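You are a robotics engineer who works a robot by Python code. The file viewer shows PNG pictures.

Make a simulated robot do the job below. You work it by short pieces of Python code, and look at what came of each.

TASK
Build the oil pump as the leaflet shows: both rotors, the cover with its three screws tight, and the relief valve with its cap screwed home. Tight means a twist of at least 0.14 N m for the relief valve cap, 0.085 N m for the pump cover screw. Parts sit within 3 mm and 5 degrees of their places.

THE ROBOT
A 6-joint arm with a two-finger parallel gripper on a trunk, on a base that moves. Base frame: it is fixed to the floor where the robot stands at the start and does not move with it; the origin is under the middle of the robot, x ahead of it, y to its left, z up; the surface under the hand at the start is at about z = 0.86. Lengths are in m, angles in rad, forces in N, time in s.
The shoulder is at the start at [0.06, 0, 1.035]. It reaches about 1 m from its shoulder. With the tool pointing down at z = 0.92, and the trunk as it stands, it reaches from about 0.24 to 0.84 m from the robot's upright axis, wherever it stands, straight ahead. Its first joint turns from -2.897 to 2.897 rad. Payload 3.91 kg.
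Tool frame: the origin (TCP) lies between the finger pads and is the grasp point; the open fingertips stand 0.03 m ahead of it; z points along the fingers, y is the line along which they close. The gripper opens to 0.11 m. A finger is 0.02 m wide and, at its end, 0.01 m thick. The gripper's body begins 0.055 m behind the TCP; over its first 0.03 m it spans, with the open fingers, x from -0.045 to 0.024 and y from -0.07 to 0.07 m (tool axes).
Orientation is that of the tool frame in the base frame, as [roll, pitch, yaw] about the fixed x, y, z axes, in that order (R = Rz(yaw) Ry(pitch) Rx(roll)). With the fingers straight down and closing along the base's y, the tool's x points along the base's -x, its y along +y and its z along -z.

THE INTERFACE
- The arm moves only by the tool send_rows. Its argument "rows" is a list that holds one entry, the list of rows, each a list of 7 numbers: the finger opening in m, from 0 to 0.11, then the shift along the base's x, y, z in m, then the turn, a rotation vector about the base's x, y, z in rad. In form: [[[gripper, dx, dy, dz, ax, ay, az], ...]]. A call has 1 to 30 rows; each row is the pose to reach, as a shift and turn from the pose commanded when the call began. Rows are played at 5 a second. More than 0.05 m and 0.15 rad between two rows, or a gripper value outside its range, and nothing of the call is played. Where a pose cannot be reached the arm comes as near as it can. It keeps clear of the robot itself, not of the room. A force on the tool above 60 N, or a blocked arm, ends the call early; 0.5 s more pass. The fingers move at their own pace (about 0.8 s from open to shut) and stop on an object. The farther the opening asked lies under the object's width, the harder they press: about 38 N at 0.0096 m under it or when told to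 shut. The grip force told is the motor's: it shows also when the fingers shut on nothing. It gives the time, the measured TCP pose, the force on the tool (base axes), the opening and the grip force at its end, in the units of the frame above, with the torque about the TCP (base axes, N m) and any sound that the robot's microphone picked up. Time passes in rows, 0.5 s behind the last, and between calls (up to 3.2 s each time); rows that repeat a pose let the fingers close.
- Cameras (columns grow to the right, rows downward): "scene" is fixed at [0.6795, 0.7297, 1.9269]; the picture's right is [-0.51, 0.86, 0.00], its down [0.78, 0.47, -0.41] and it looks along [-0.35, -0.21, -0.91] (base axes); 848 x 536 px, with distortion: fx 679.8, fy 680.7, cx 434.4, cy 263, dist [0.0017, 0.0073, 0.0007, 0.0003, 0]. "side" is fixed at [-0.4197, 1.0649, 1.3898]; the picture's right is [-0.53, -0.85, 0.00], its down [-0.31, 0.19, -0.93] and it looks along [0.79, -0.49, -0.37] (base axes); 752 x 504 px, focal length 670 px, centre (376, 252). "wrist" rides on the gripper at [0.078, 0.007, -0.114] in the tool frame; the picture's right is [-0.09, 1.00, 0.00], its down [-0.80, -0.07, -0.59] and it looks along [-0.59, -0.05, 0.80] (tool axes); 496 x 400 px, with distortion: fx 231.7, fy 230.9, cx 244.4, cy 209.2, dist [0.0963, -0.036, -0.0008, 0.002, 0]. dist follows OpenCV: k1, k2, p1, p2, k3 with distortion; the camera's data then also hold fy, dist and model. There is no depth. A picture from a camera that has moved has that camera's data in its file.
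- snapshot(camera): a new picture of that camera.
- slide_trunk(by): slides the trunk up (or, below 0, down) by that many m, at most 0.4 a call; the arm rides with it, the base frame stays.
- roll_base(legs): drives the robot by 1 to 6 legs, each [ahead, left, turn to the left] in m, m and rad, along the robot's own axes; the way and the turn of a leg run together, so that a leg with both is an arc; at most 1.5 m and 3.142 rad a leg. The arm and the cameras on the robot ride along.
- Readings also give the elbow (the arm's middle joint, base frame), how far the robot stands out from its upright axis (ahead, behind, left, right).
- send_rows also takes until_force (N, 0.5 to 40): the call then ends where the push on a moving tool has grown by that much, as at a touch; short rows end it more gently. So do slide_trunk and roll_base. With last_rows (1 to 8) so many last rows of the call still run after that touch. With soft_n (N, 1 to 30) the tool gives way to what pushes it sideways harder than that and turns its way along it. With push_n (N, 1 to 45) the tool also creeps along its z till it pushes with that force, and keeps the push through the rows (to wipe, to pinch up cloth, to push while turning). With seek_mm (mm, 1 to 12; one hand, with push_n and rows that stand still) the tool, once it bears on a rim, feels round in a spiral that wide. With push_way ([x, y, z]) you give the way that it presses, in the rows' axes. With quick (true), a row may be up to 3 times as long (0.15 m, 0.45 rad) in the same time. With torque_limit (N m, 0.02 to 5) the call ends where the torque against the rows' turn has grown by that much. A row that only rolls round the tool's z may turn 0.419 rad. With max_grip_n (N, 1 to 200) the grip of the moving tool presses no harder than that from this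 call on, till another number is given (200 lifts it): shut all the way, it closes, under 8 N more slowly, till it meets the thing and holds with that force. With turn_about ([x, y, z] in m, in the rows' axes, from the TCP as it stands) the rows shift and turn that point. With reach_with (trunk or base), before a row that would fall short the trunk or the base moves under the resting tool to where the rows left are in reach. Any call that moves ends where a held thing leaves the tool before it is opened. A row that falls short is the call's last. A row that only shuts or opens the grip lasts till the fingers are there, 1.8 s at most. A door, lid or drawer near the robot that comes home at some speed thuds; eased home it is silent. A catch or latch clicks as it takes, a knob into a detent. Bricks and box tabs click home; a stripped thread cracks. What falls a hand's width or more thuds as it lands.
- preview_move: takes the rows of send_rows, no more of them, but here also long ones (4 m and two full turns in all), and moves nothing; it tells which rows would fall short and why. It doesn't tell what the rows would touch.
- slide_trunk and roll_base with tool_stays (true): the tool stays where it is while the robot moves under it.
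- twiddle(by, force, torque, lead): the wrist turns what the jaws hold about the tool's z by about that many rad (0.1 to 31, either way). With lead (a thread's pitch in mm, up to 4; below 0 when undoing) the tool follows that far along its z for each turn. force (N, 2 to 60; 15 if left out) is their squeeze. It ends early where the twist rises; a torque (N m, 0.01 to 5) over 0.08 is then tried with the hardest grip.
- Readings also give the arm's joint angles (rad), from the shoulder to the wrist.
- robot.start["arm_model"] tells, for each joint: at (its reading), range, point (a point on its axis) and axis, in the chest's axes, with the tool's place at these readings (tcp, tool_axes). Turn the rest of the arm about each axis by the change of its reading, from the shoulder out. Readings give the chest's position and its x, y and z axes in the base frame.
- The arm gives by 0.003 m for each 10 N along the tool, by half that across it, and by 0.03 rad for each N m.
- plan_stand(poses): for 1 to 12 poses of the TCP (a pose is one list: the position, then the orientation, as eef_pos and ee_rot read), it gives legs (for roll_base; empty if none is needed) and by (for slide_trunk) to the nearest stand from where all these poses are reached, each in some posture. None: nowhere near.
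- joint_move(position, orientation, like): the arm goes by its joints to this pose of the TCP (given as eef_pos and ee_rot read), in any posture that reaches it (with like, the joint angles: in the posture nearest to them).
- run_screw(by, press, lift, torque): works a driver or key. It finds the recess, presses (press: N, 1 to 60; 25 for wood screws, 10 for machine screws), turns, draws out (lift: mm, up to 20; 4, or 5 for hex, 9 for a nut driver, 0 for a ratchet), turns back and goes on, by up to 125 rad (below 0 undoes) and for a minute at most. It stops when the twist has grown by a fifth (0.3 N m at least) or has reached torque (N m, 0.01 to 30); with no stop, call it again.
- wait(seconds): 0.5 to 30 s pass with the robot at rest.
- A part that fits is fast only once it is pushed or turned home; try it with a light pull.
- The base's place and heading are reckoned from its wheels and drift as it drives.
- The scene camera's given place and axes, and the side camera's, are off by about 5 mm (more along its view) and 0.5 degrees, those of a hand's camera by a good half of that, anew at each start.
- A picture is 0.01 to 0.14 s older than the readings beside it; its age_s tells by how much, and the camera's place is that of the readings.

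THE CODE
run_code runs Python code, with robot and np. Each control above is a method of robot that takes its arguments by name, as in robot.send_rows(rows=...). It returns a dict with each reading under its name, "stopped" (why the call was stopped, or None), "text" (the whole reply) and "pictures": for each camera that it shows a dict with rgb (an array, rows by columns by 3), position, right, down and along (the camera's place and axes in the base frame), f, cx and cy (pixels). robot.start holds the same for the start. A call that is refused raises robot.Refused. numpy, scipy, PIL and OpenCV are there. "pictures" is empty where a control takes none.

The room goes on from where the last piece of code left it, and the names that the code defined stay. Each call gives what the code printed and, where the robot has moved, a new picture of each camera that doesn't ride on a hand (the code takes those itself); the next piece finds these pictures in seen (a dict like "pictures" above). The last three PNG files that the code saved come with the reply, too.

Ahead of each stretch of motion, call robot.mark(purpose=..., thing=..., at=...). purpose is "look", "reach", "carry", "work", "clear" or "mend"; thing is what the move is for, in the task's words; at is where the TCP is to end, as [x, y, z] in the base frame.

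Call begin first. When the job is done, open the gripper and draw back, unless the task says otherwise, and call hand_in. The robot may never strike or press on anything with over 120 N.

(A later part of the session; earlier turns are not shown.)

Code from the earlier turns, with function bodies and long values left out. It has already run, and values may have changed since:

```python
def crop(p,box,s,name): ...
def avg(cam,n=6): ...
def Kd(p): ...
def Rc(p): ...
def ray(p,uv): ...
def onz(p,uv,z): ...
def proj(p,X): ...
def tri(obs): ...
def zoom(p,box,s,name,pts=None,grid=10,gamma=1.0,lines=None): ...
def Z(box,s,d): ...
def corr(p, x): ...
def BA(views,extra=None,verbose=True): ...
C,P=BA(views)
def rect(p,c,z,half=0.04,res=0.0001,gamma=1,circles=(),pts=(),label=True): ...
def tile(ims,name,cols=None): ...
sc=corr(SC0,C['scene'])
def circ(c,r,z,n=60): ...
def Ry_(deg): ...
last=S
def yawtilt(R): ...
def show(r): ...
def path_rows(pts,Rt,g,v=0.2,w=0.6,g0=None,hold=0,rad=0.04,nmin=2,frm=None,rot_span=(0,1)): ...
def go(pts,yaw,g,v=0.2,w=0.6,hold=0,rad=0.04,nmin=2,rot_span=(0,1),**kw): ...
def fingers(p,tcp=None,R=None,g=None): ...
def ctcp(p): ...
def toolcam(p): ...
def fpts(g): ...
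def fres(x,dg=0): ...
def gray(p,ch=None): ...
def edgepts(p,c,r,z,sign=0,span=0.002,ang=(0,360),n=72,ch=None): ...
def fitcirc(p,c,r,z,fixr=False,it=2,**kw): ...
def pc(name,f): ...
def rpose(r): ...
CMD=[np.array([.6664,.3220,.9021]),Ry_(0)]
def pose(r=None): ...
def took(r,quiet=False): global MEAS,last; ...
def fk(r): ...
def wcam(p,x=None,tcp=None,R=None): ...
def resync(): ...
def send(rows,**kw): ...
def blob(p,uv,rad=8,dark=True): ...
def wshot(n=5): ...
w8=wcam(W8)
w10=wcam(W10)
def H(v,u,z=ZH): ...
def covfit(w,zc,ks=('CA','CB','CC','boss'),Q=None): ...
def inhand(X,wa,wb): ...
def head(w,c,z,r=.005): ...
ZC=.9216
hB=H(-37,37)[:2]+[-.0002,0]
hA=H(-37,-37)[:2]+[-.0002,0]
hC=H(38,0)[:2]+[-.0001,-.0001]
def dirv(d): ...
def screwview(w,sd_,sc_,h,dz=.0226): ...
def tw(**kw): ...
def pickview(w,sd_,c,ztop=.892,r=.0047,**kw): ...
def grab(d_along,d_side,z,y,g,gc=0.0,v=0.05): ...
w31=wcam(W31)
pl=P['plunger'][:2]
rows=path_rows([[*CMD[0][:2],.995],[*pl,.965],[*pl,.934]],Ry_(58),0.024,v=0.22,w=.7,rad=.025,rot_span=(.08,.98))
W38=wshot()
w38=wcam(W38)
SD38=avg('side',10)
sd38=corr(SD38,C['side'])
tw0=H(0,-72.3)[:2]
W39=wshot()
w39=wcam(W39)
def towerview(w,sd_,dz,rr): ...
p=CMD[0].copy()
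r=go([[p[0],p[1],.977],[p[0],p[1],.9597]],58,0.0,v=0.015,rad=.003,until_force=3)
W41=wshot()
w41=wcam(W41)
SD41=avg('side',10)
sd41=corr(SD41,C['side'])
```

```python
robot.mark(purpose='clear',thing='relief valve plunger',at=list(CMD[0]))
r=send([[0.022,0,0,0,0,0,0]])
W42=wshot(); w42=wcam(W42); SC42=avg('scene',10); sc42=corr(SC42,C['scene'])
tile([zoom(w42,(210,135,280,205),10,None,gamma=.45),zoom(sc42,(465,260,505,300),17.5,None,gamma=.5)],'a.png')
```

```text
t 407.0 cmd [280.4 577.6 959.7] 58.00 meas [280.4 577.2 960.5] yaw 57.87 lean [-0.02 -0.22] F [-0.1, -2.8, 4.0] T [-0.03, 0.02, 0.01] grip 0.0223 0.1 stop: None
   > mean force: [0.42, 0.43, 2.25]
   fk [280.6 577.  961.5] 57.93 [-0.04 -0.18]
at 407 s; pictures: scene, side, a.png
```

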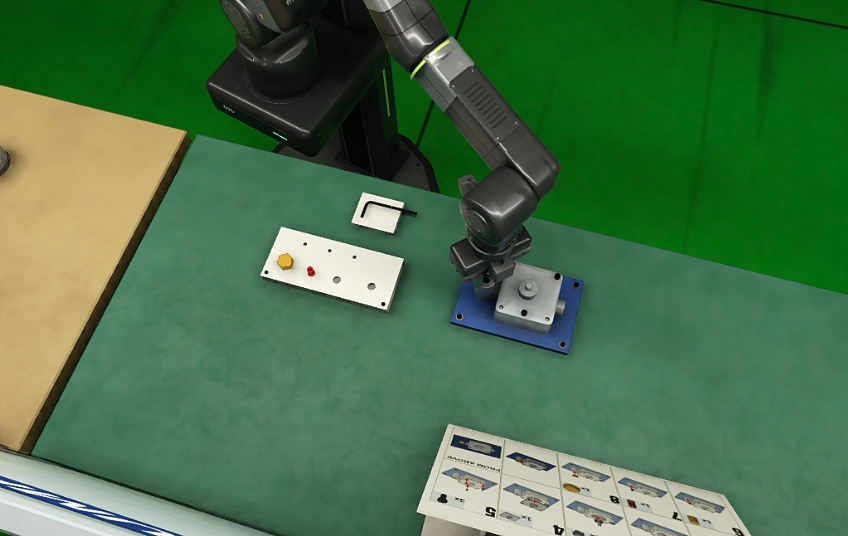

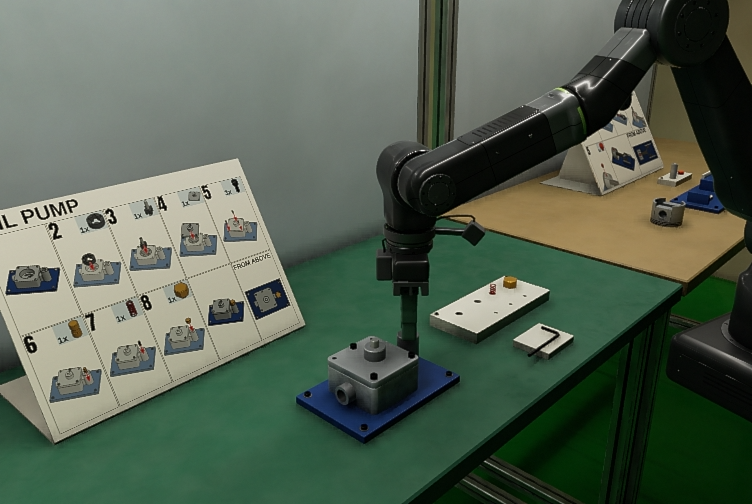

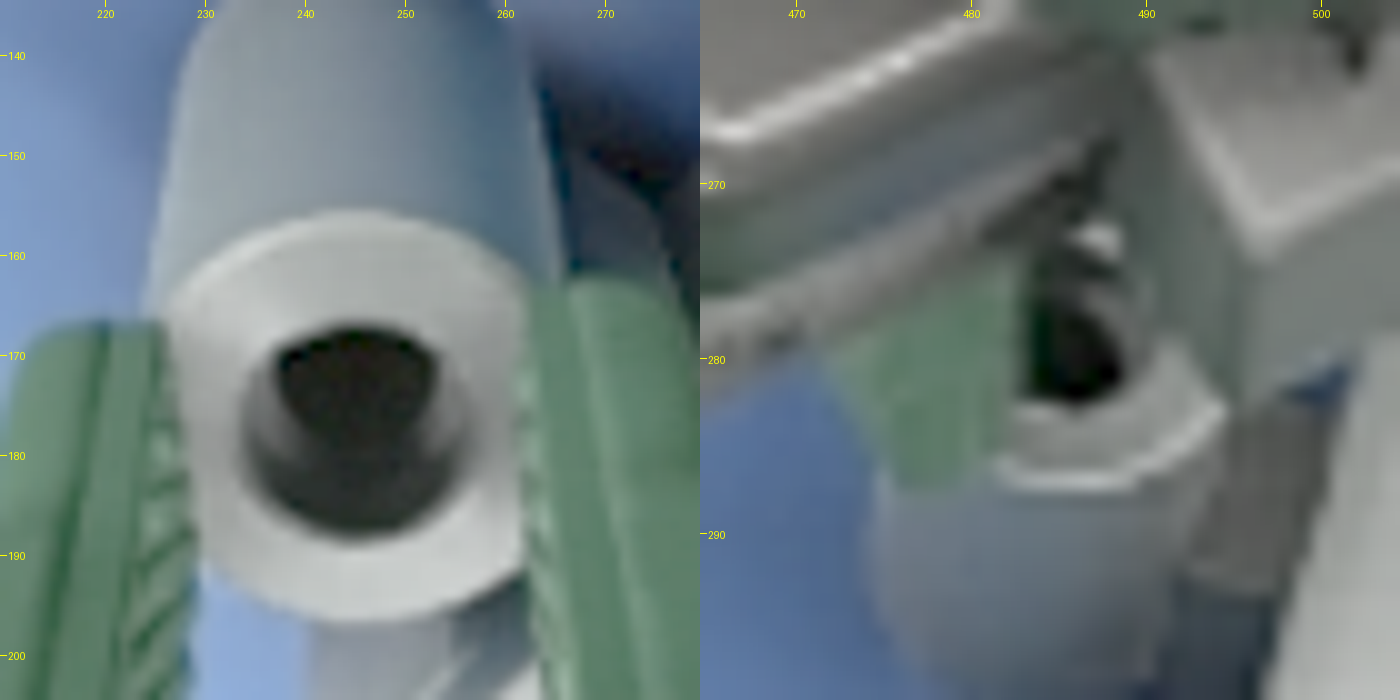

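```python
def check(h,lift,y=58):
    robot.mark(purpose='reach',thing='pump cover screw',at=[*h,.954])
    r=go([[*CMD[0][:2],lift],[*h,lift],[*h,.9538]],y,0.0223,v=0.1,rad=.012,hold=2)
    w=wcam(wshot()); z=w['tcp'][2]
    im=zoom(w,(205,145,285,205),8,None,gamma=.5,lines=head(w,w['tcp'],ZC+.006))
    if abs(r['mean force'][2])<1 and z<.9552 and np.linalg.norm(w['tcp'][:2]-h)<.0016:
        robot.mark(purpose='work',thing='pump cover screw',at=[*h,.954])
        r=send([[0.0,0,0,0,0,0,0]]*2+[[0.0,0,0,0,0,0,-0.01*k] for k in range(1,28)],torque_limit=0.12)
    return im
check(hA,.972).save('a.png')
```

```text
t 408.6 cmd [236.3 602.3 953.8] 58.00 meas [236.2 602.5 953.3] yaw 57.85 lean [ 0.03 -0.23] F [-0.2, 0.1, -0.5] T [-0.04, 0.01, 0.0] grip 0.0224 0.0 stop: None
   > mean force: [0.42, 0.22, -0.23]
   fk [237.  601.6 954.7] 57.86 [ 0.09 -0.17]
t 414.3 cmd [236.3 602.3 953.8] 42.53 meas [236.1 603.  953.1] yaw 52.26 lean [ 0.29 -0.3 ] F [-1.8, -0.8, -0.6] T [0.0, 0.01, -0.02] grip 0.008 37.8 stop: stopped in row 13: the torque grew by the amount asked; the commanded pose is now the measured one
   > stopped in row 13: the torque grew by the amount asked; the commanded pose is now the measured one
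   fk [236.2 602.3 953.6] 52.43 [ 0.26 -0.2 ]
   resync [236.2 602.5 953.5]
at 414 s; pictures: scene, side, a.png
```

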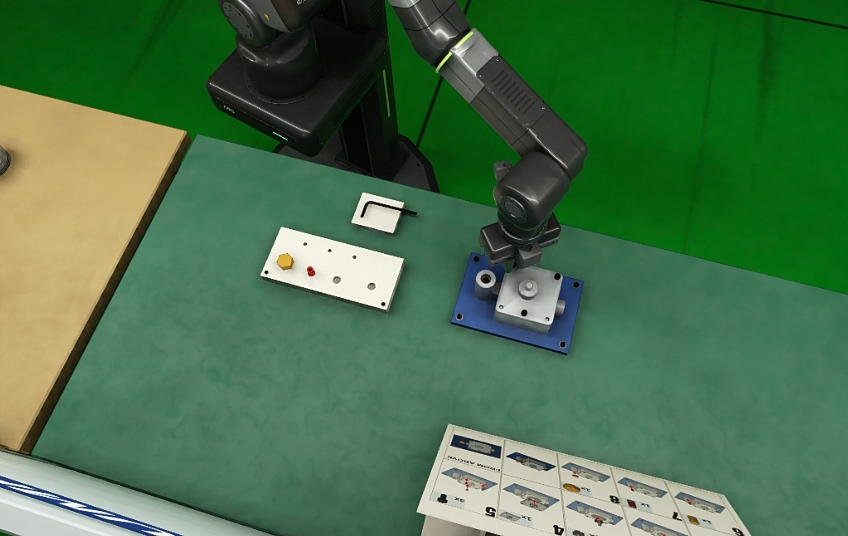

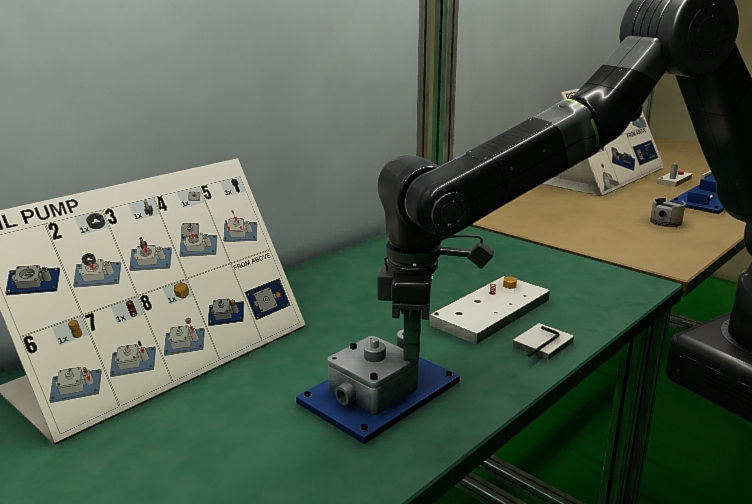

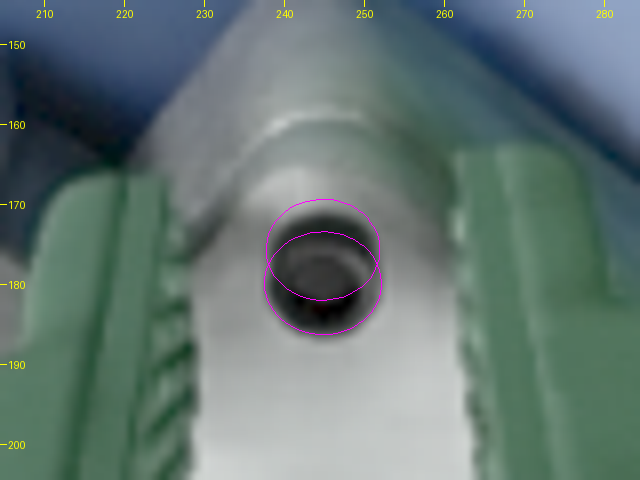

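```python
r=send([[0.0,0,0,0,0,0,-0.012*k] for k in range(1,26)],torque_limit=0.15)
W43=wshot(); w43=wcam(W43)
zoom(w43,(205,145,285,205),8,'a.png',gamma=.5)
```

```text
t 421.9 cmd [236.2 602.5 953.5] 35.15 meas [235.7 602.9 953. ] yaw 38.70 lean [ 0.13 -0.42] F [1.1, 1.8, 0.5] T [0.04, 0.0, 0.01] grip 0.0086 38.3 stop: stopped in row 21: the torque grew by the amount asked; the commanded pose is now the measured one
   > stopped in row 21: the torque grew by the amount asked; the commanded pose is now the measured one
   fk [236.2 602.3 954. ] 38.73 [ 0.12 -0.3 ]
   resync [236.  602.5 953.7]
at 422 s; pictures: scene, side, a.png
```

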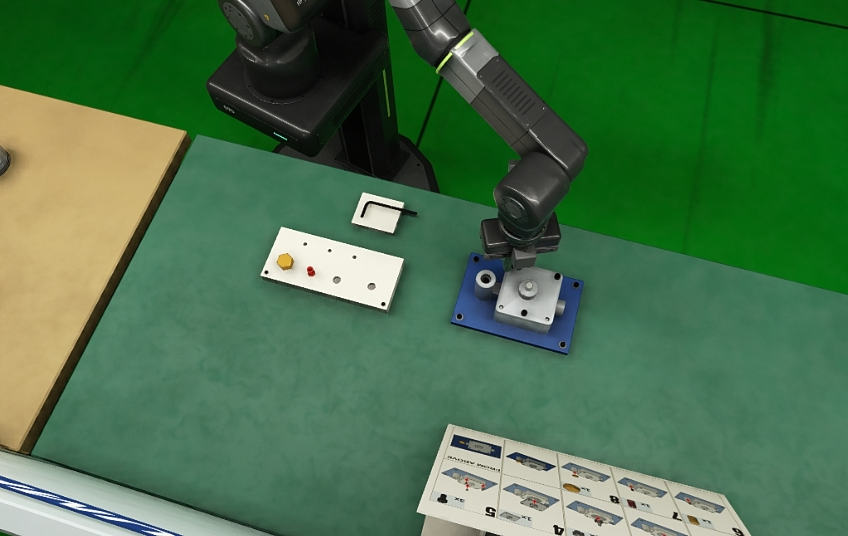

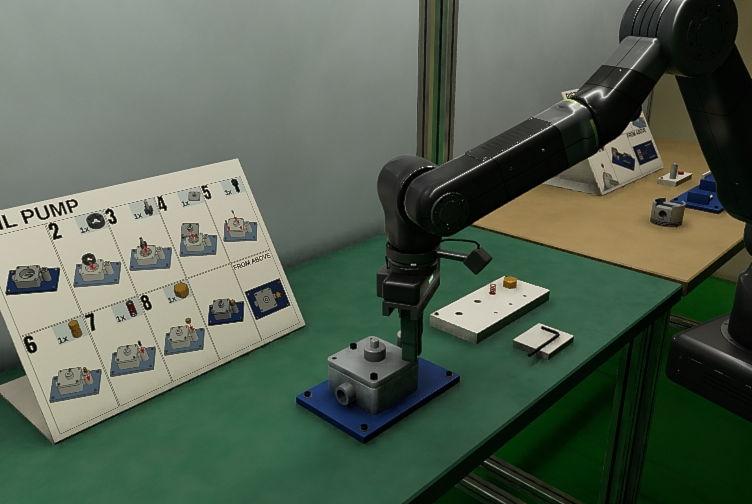

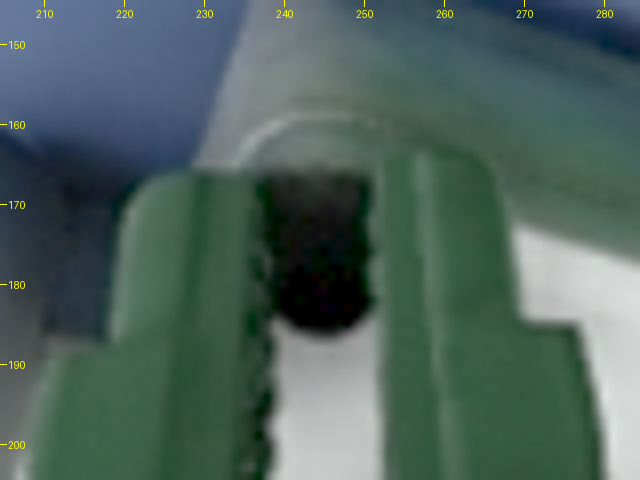

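```python
robot.mark(purpose='clear',thing='pump cover screw',at=[*CMD[0][:2],.975])
r=send([[0.018,0,0,0,0,0,0]])
h=hB; y=38.7
robot.mark(purpose='reach',thing='pump cover screw',at=[*h,.954])
r=go([[*CMD[0][:2],.975],[*h,.975],[*h,.9538]],y,0.018,v=0.1,rad=.012,hold=2)
w=wcam(wshot()); z=w['tcp'][2]
zoom(w,(205,145,285,205),8,'a.png',gamma=.5,lines=head(w,w['tcp'],ZC+.006))
if abs(r['mean force'][2])<1 and z<.9556 and np.linalg.norm(w['tcp'][:2]-h)<.0018:
    robot.mark(purpose='work',thing='pump cover screw',at=[*h,.954])
    r=send([[0.0,0,0,0,0,0,0]]+[[0.0,0,0,0,0,0,-0.014*k] for k in range(1,30)],torque_limit=0.13)
```

```text
t 422.6 cmd [236.  602.5 953.7] 38.72 meas [236.1 602.9 953.3] yaw 38.71 lean [ 0.17 -0.5 ] F [-0.3, 0.0, -0.4] T [0.0, 0.03, -0.01] grip 0.0177 0.0 stop: None
   > mean force: [-0.03, 0.16, -0.43]
   fk [236.  602.  953.2] 38.74 [ 0.09 -0.46]
t 424.7 cmd [217.7 673.9 953.8] 38.70 meas [216.8 674.6 952.5] yaw 38.73 lean [-0.08 -0.2 ] F [0.0, -0.5, -0.4] T [-0.03, 0.01, 0.02] grip 0.0177 0.1 stop: None
   > mean force: [0.15, -0.19, -0.01]
   fk [217.2 673.8 953. ] 38.82 [-0.12 -0.21]
t 428.2 cmd [217.7 673.9 953.8] 15.44 meas [217.3 674.2 952.7] yaw 33.90 lean [ 0.16 -0.17] F [1.2, 1.8, 0.9] T [0.04, -0.06, -0.03] grip 0.0082 38.2 stop: stopped in row 9: the torque grew by the amount asked; the commanded pose is now the measured one
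   > stopped in row 9: the torque grew by the amount asked; the commanded pose is now the measured one
   fk [218.1 673.8 953.9] 34.06 [ 0.12 -0.02]
   resync [217.9 673.9 953.5]
at 428 s; pictures: scene, side, a.png
```

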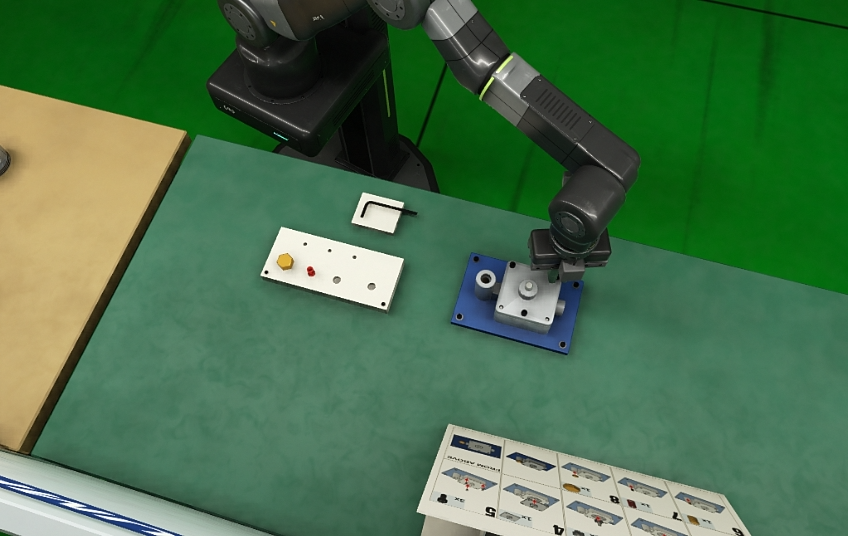

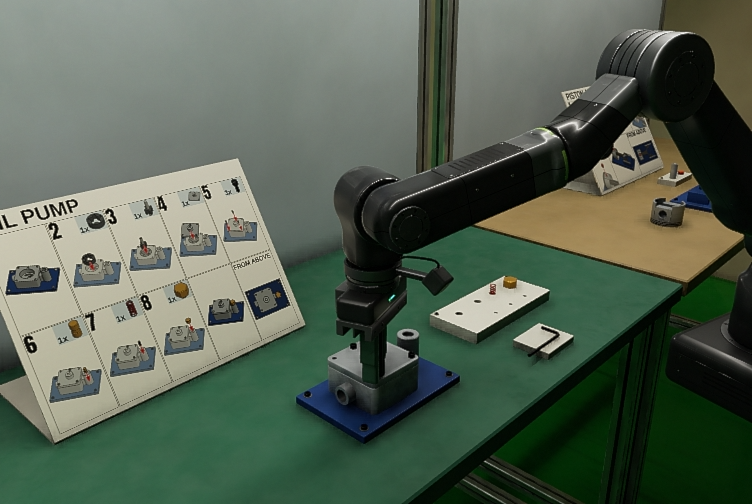

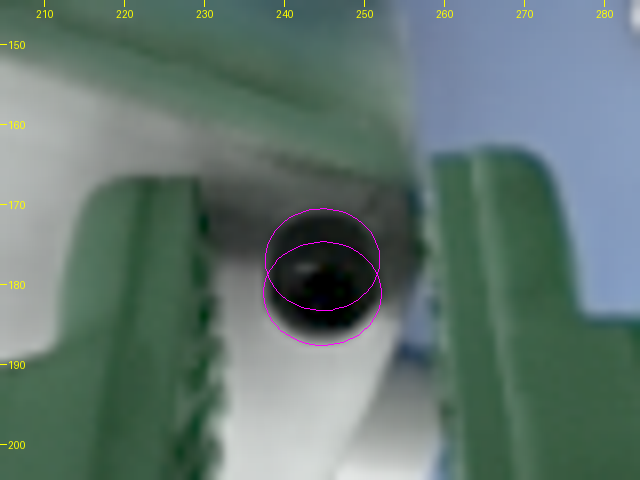

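```python
robot.mark(purpose='clear',thing='pump cover screw',at=[*CMD[0][:2],1.0])
r=send([[0.024,0,0,0,0,0,0]])
sp=P['spring'][:2]
robot.mark(purpose='reach',thing='relief valve spring',at=[*sp,0.919])
r=go([[*CMD[0][:2],1.003],[.265,.585,1.003],[*sp,.97],[*sp,.938]],58,0.024,v=0.22,rad=.028,rot_span=(.1,.95))
W44=wshot(); w44=wcam(W44); SD44=avg('side',10); sd44=corr(SD44,C['side']); SC44=avg('scene',10); sc44=corr(SC44,C['scene'])
f=pickview(w44,sd44,sp,ztop=.897,r=.0054,ch=[-1,.5,.5],span=.0015)
tile([zoom(s_,(465,260,505,300),17.5,None,gamma=.5) for s_ in (sc,sc44)],'b.png')
zoom(w44,(130,100,360,250),6,'c.png',gamma=.9)
```

```text
t 428.8 cmd [217.9 673.9 953.5] 33.98 meas [216.6 674.9 953.7] yaw 33.93 lean [ 0.15 -0.1 ] F [1.0, 0.6, 0.9] T [-0.03, 0.0, 0.01] grip 0.0246 0.0 stop: None
   > mean force: [1.14, 0.81, 0.05]
   fk [217.2 673.4 954.1] 34.01 [ 0.11 -0.12]
t 432.2 cmd [401.1 311.3 938. ] 58.00 meas [402.4 311.9 937.1] yaw 57.75 lean [-0.09  0.06] F [-0.3, -0.7, 0.6] T [-0.01, 0.01, 0.01] grip 0.0246 0.1 stop: None
   fk [402.6 311.  937.8] 57.82 [-0.12  0.1 ]
top [401.97 311.1  897.  ] r 5.32 res 0.04 72
offset [-5.900e-01  1.000e-02 -1.479e+01] along/side [-0.3   0.51]
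at 432 s; pictures: scene, side, a.png, b.png, c.png
```

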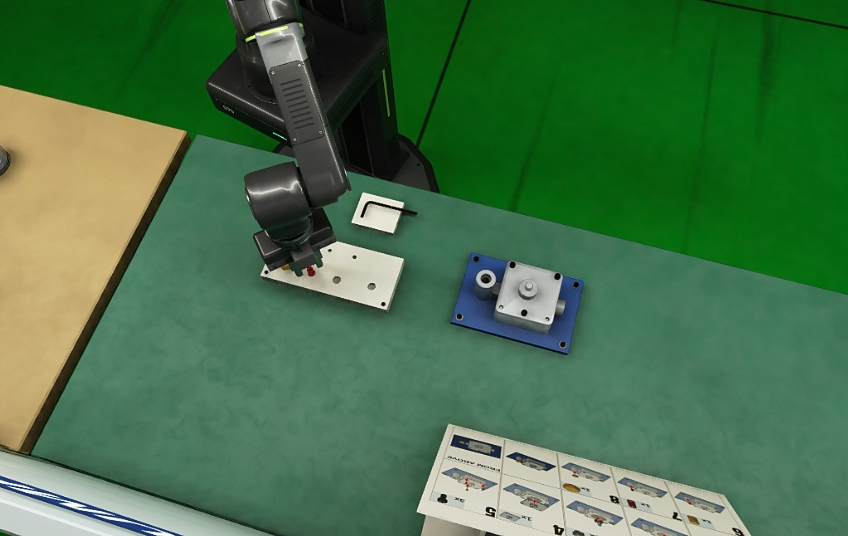

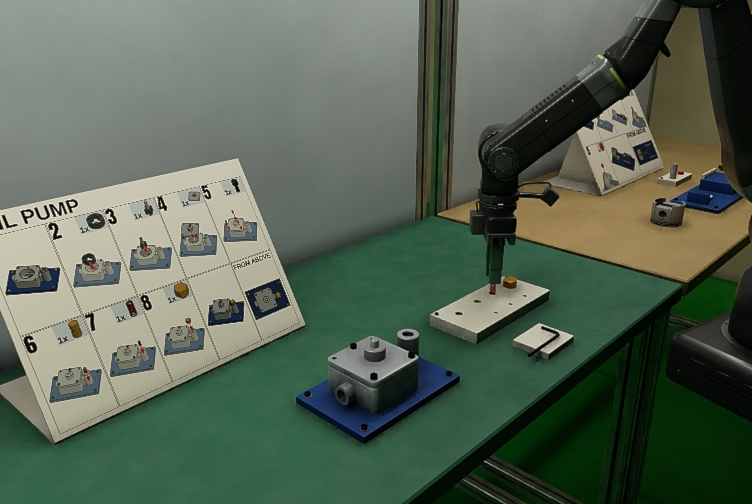

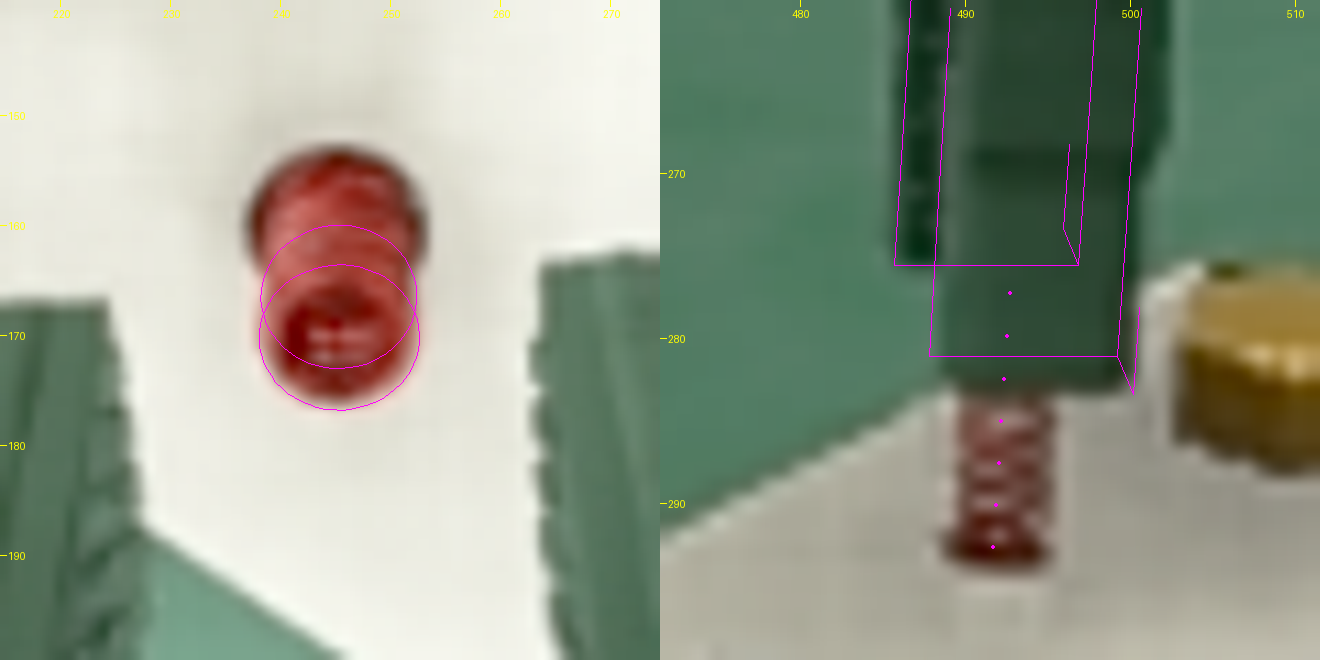

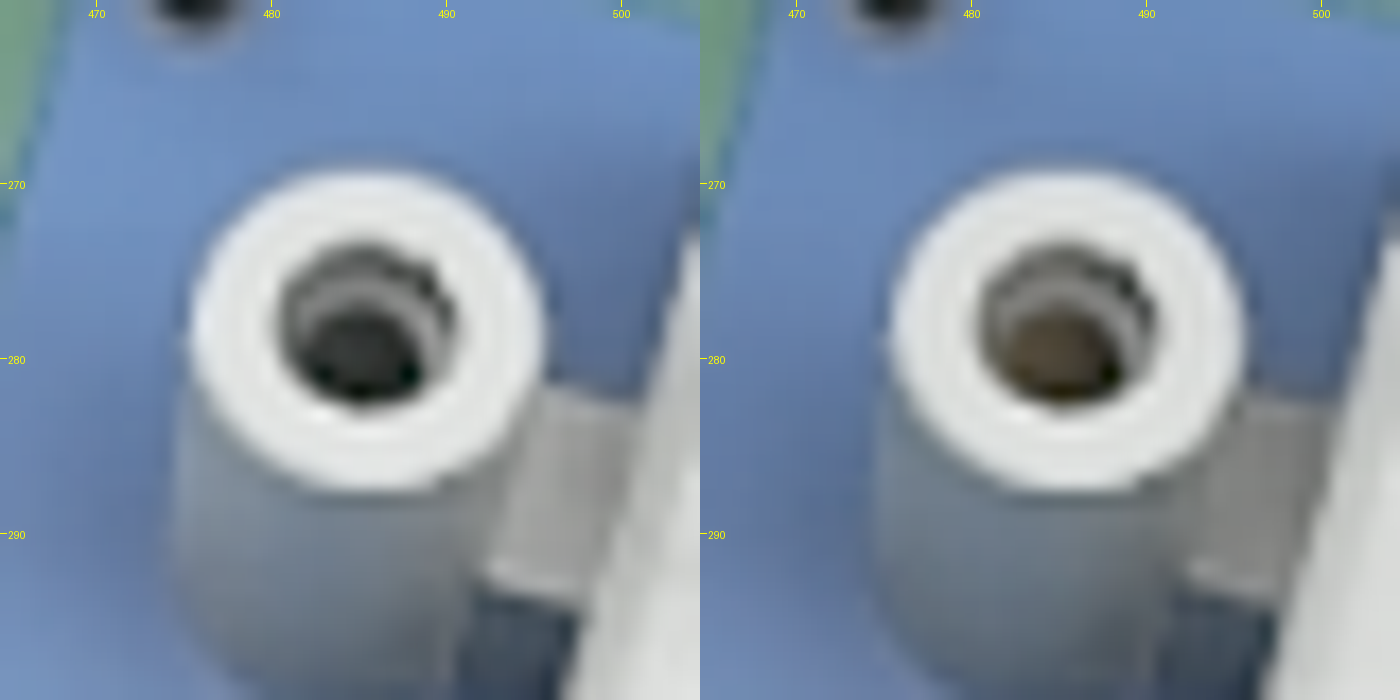

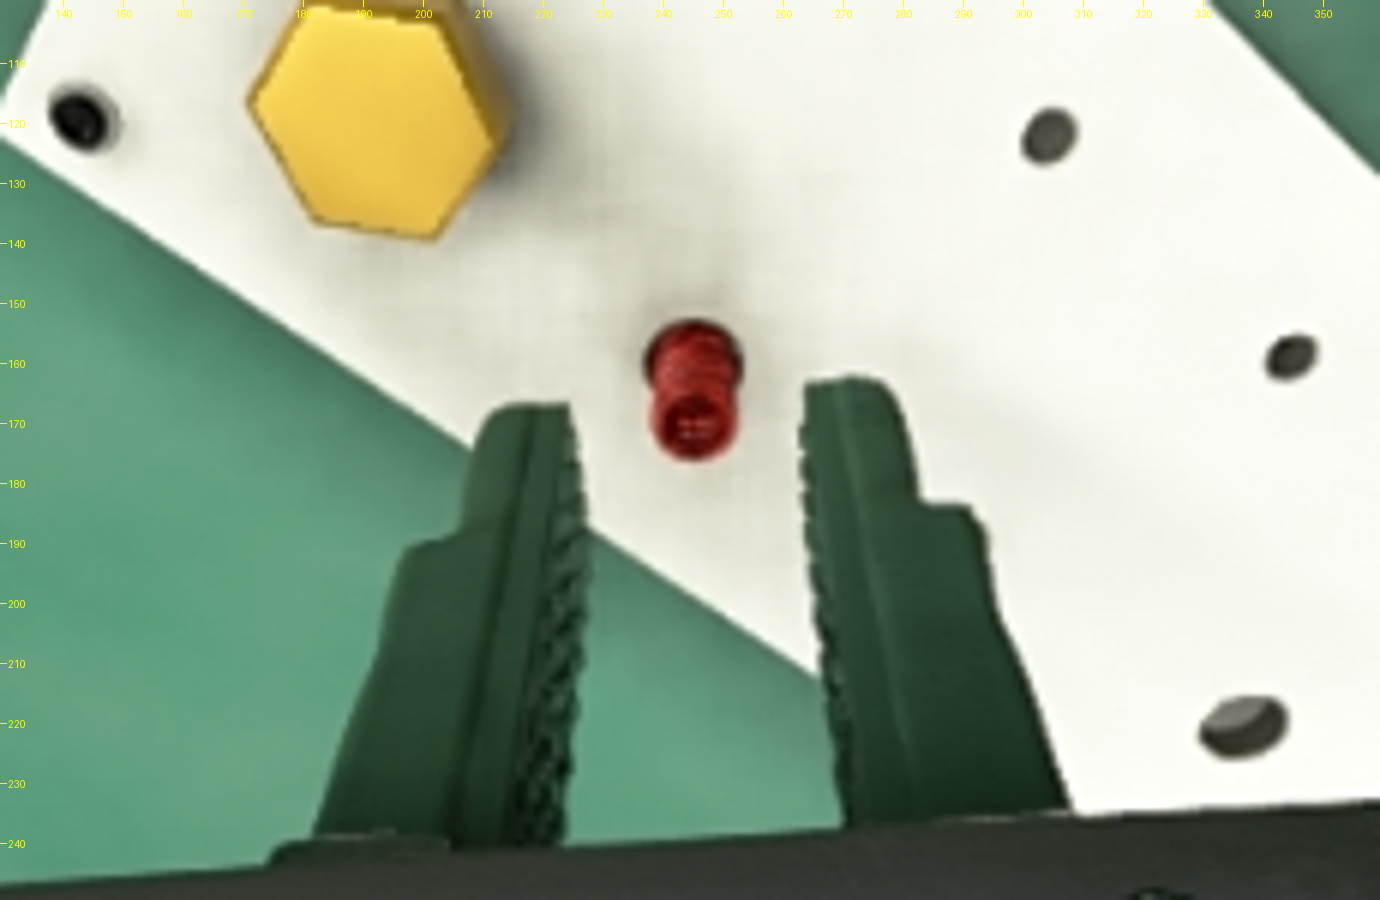

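```python
r=grab(-.5,.45,.9195,58,.0245,gc=0.005)
W45=wshot(); w45=wcam(W45)
zoom(w45,(205,145,285,205),10,'c.png',gamma=.6,lines=head(w45,w45['tcp'],.897,.0052))
if 0.007<r['grip_width']<0.012:
    p=CMD[0].copy(); t=tw0-[.0008,0]
    robot.mark(purpose='carry',thing='relief valve spring',at=[*t,0.962])
    r=go([[p[0],p[1],.98],[*t,1.012],[*t,.987]],58,0.005,v=0.17,rad=.028)
    W46=wshot(); w46=wcam(W46); SD46=avg('side',10); sd46=corr(SD46,C['side'])
    towerview(w46,sd46,w45['tcp'][2]-.897,.0052)
tile([rect(w31,tw0,z,.014,res=.00006,gamma=.5,circles=[(tw0[0]-.0003,tw0[1]-.0005,.0062)]) for z in(.890,.880,.872)],'b.png')
```

```text
t 434.2 cmd [400.5 311.1 919.7] 58.00 meas [400.4 312.1 919.4] yaw 57.67 lean [-0.24 -0.12] F [0.6, -0.7, 1.0] T [-0.09, -0.03, 0.01] grip 0.0095 19.8 stop: None
   > mean force: [0.36, -0.31, -0.02]
   fk [400.7 310.6 919.9] 57.80 [-0.15 -0.01]
t 437.7 cmd [280.4 577.4 987. ] 58.00 meas [279.2 577.9 986.4] yaw 57.71 lean [-0.25 -0.09] F [-0.1, -0.4, 0.5] T [0.01, 0.0, 0.0] grip 0.0099 19.2 stop: None
   fk [280.3 577.9 987.5] 57.76 [-0.15  0.01]
tower [281.58 577.9  930.  ] r 8.45 res 0.10 72
along/side [ 0.74 -1.22]
at 438 s; pictures: scene, side, c.png, a.png, b.png
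```

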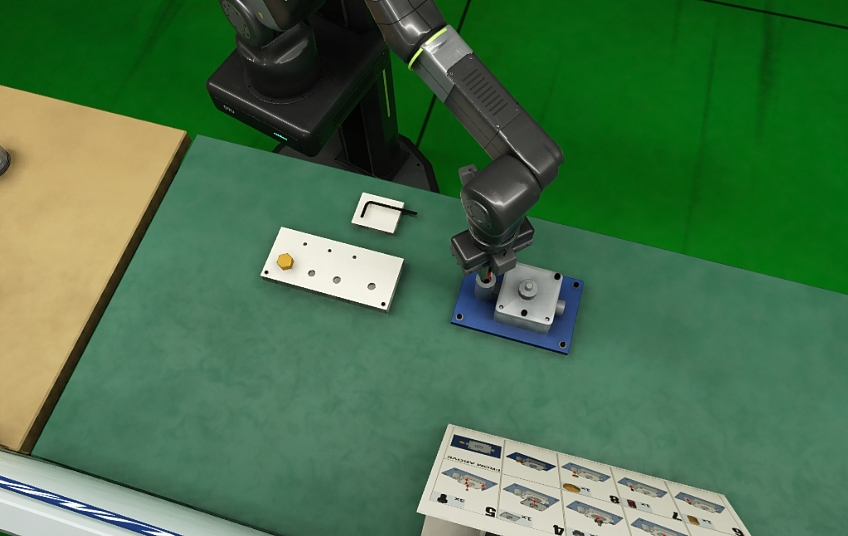

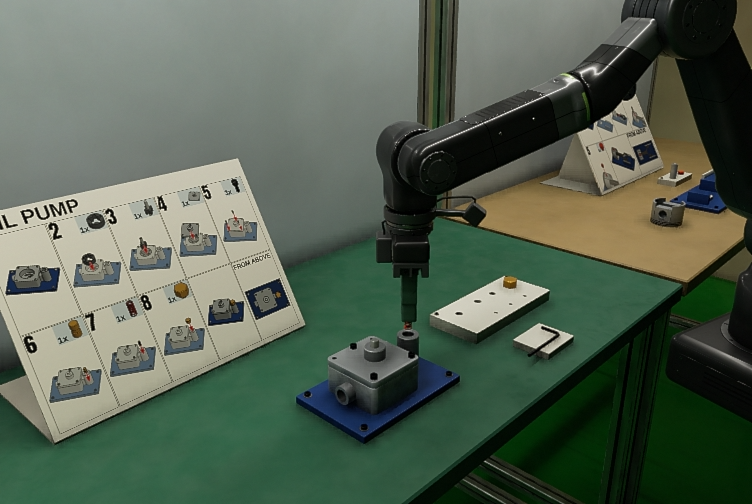

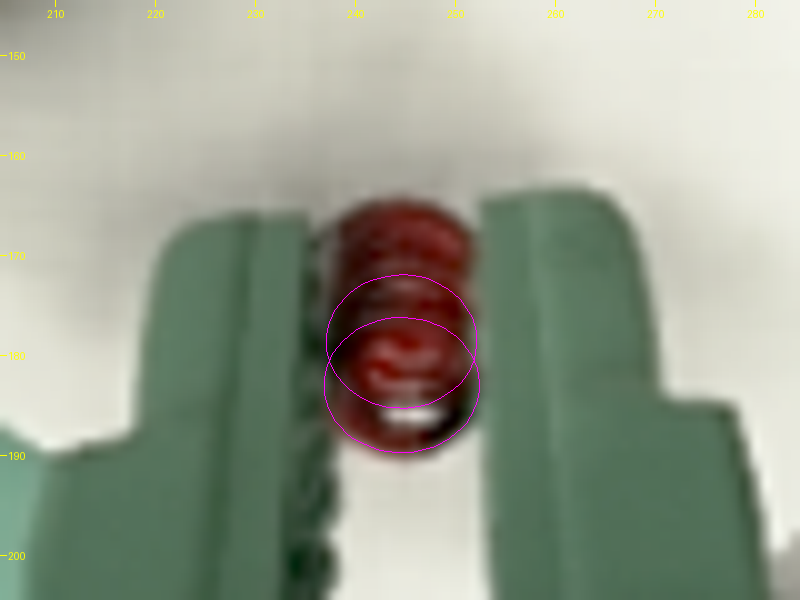

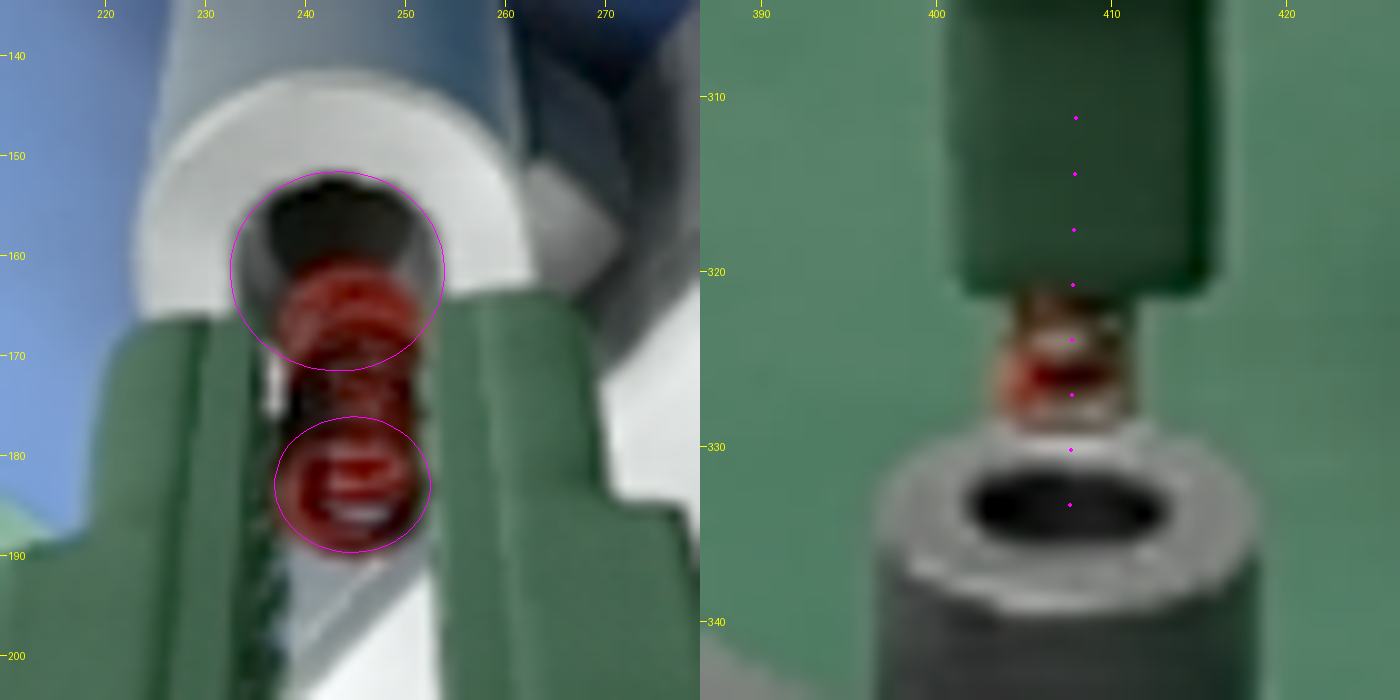

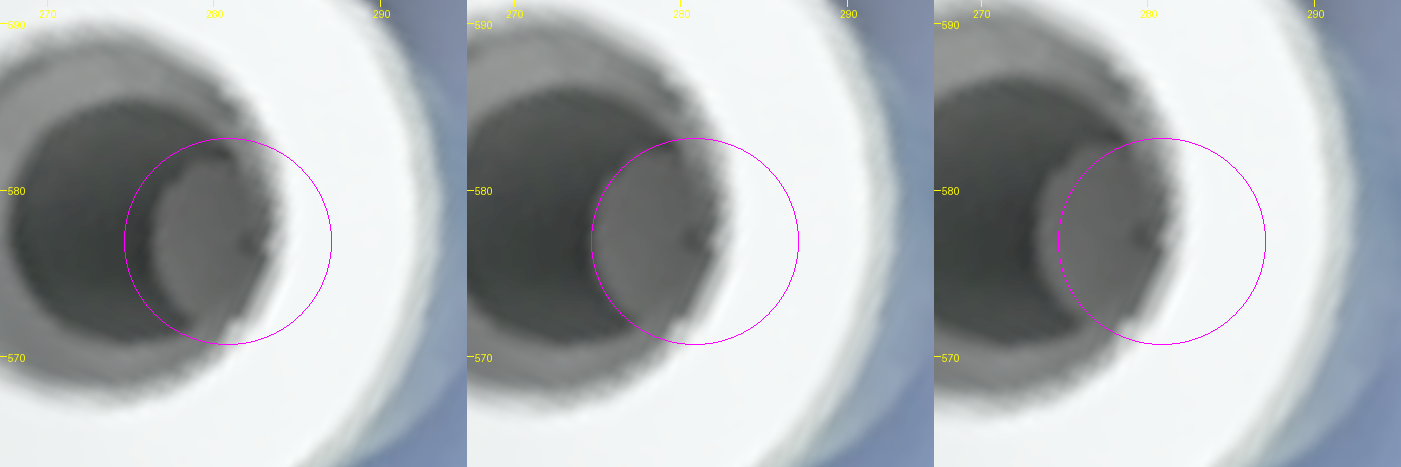

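```python
p=CMD[0].copy(); p[:2]+=-0.0011*dirv(148)+0.0001*dirv(58)
r=go([[p[0],p[1],.981],[p[0],p[1],.9615]],58,0.005,v=0.018,rad=.003,until_force=2.5)
W47=wshot(); w47=wcam(W47)
ims=[zoom(w47,(210,135,280,205),10,None,gamma=.5)]
if fk(last)[0][2]<.9635:
    robot.mark(purpose='clear',thing='relief valve spring',at=list(CMD[0]))
    r=send([[0.036,0,0,0,0,0,0]])
    W48=wshot(); w48=wcam(W48); ims.append(zoom(w48,(210,135,280,205),10,None,gamma=.5,lines=[proj(w48,circ(tw0,.0052,.923))]))
tile(ims,'a.png')
cp=P['cap'][:2]
tile([rect(w,cp,.893,.025,gamma=.9,circles=[(*cp,.012),(*cp,.0139)]) for w in(w44,w10,sc)],'b.png')
```

```text
t 439.9 cmd [281.3 576.9 961.5] 58.00 meas [280.4 578.4 961.2] yaw 57.73 lean [-0.23 -0.05] F [-0.3, 0.0, -0.5] T [0.0, -0.04, 0.0] grip 0.0099 19.0 stop: None
   fk [281.3 577.  961. ] 57.86 [-0.2  -0.16]
t 440.7 cmd [281.3 576.9 961.5] 58.00 meas [280.2 578.1 961.4] yaw 57.73 lean [-0.23 -0.08] F [0.1, -0.2, -0.2] T [0.0, 0.0, -0.03] grip 0.0359 0.1 stop: None
   > mean force: [-0.13, 0.17, 0.09]
   fk [281.3 577.1 962.3] 57.75 [-0.17 -0.05]
at 441 s; pictures: scene, side, a.png, b.png
```

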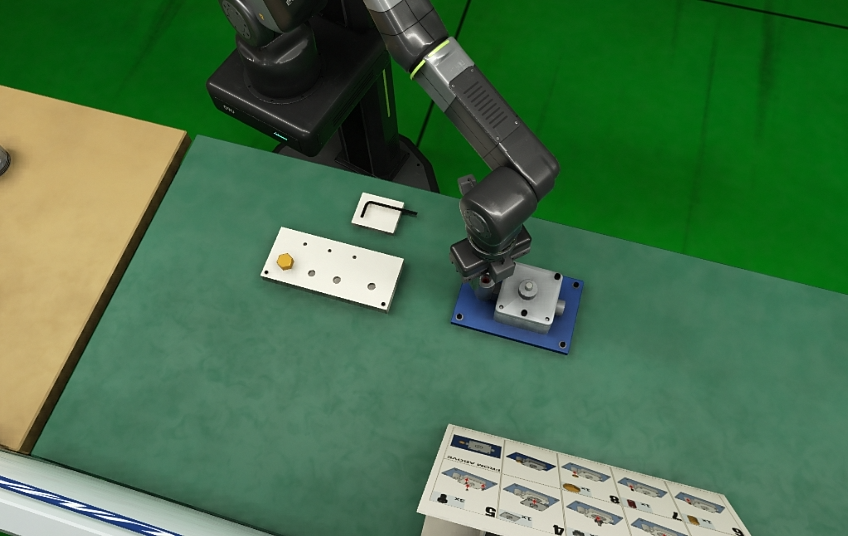

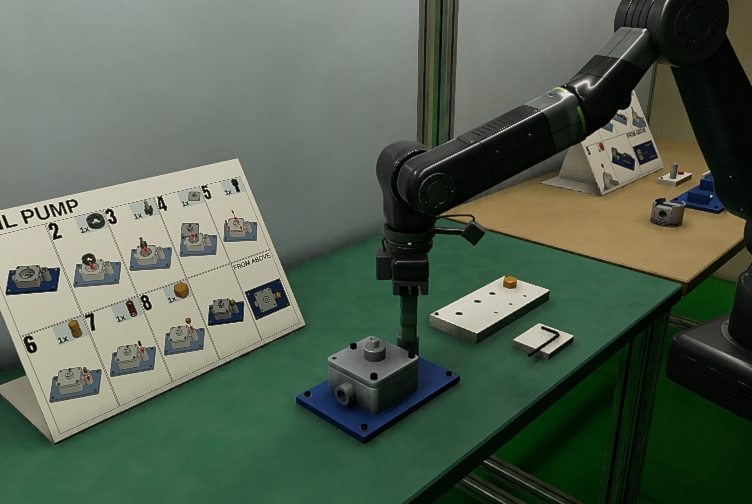

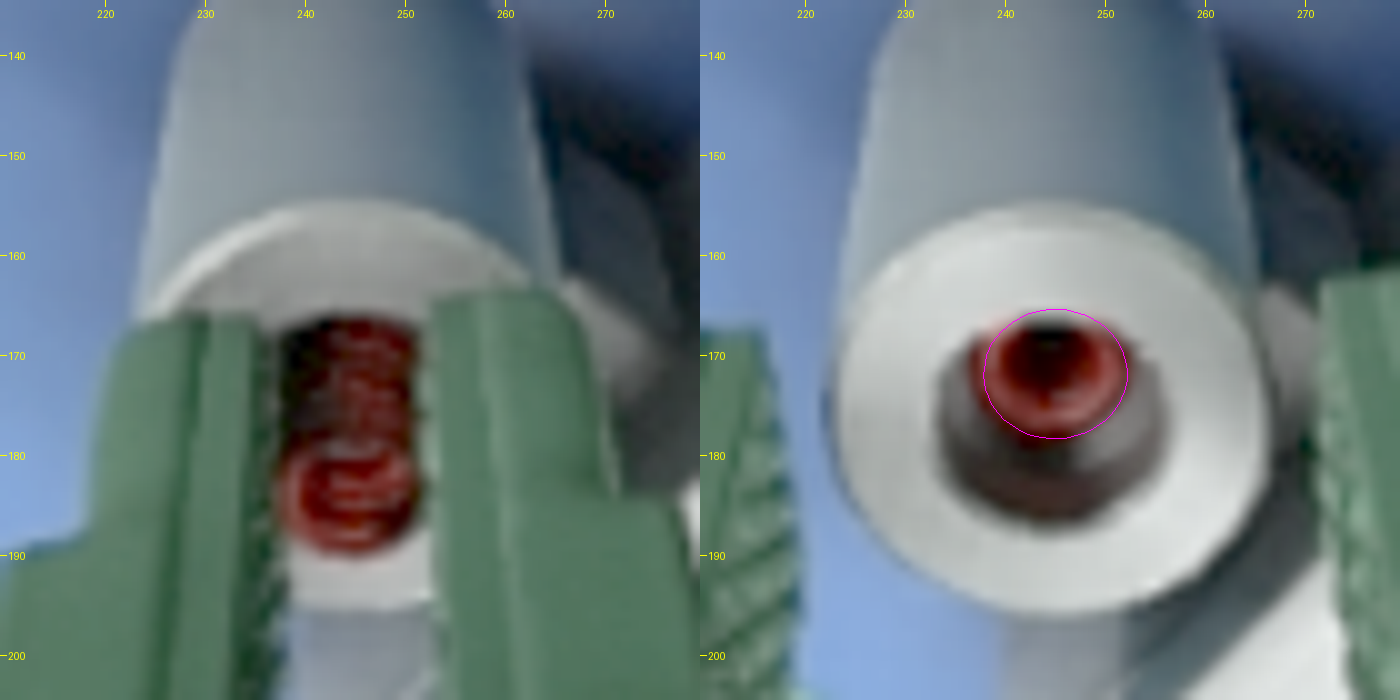

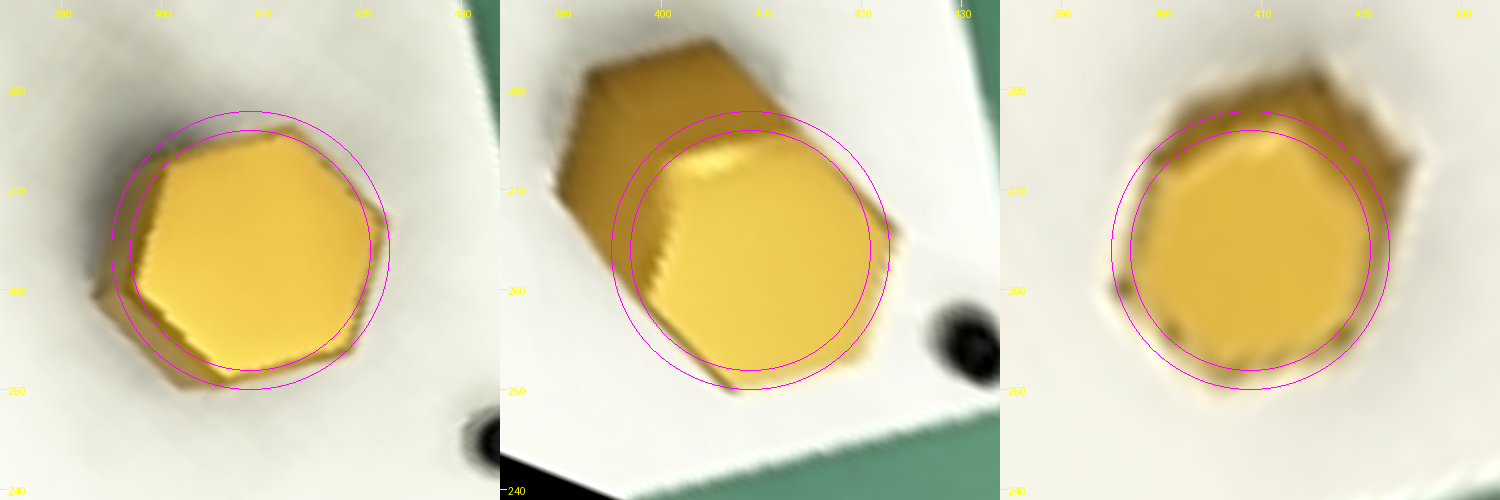

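```python
cp=np.array([.4092,.2637])
robot.mark(purpose='reach',thing='relief valve cap',at=[*cp,0.9145])
r=go([[*CMD[0][:2],.99],[*cp,.962],[*cp,.935]],74.5,0.036,v=0.22,rad=.022,rot_span=(.1,.95))
W49=wshot(); w49=wcam(W49); SD49=avg('side',10); sd49=corr(SD49,C['side'])
def hexl(w,c,z,af=.023,a0=14.5): 
    return proj(w,[[*(np.array(c[:2])+af/np.sqrt(3)*dirv(a0+60*k)),z] for k in range(7)])
T=w49['tcp']; u,v=proj(sd49,[*cp,.9])[0].astype(int)
tile([zoom(w49,(210,135,280,205),10,None,gamma=.8,lines=[hexl(w49,T,.893),hexl(w49,T,.881)]),zoom(sd49,(u-20,v-22,u+20,v+18),17.5,None,gamma=.7,lines=fingers(sd49,T,w49['R'],w49['g'])+[hexl(sd49,T,.893),hexl(sd49,T,.881)])],'a.png')
rect(w49,cp,.893,.02,res=.00005,circles=[(*T[:2],.0115),(*T[:2],.0133)]).save('b.png')
```

```text
t 443.6 cmd [409.2 263.7 935. ] 74.50 meas [408.1 264.9 934.4] yaw 74.10 lean [-0.01 -0.1 ] F [-0.9, 0.6, -0.2] T [-0.01, -0.05, -0.01] grip 0.0359 0.1 stop: None
   fk [408.4 263.4 934.8] 74.20 [-0.02  0.02]
at 444 s; pictures: scene, side, a.png, b.png
```

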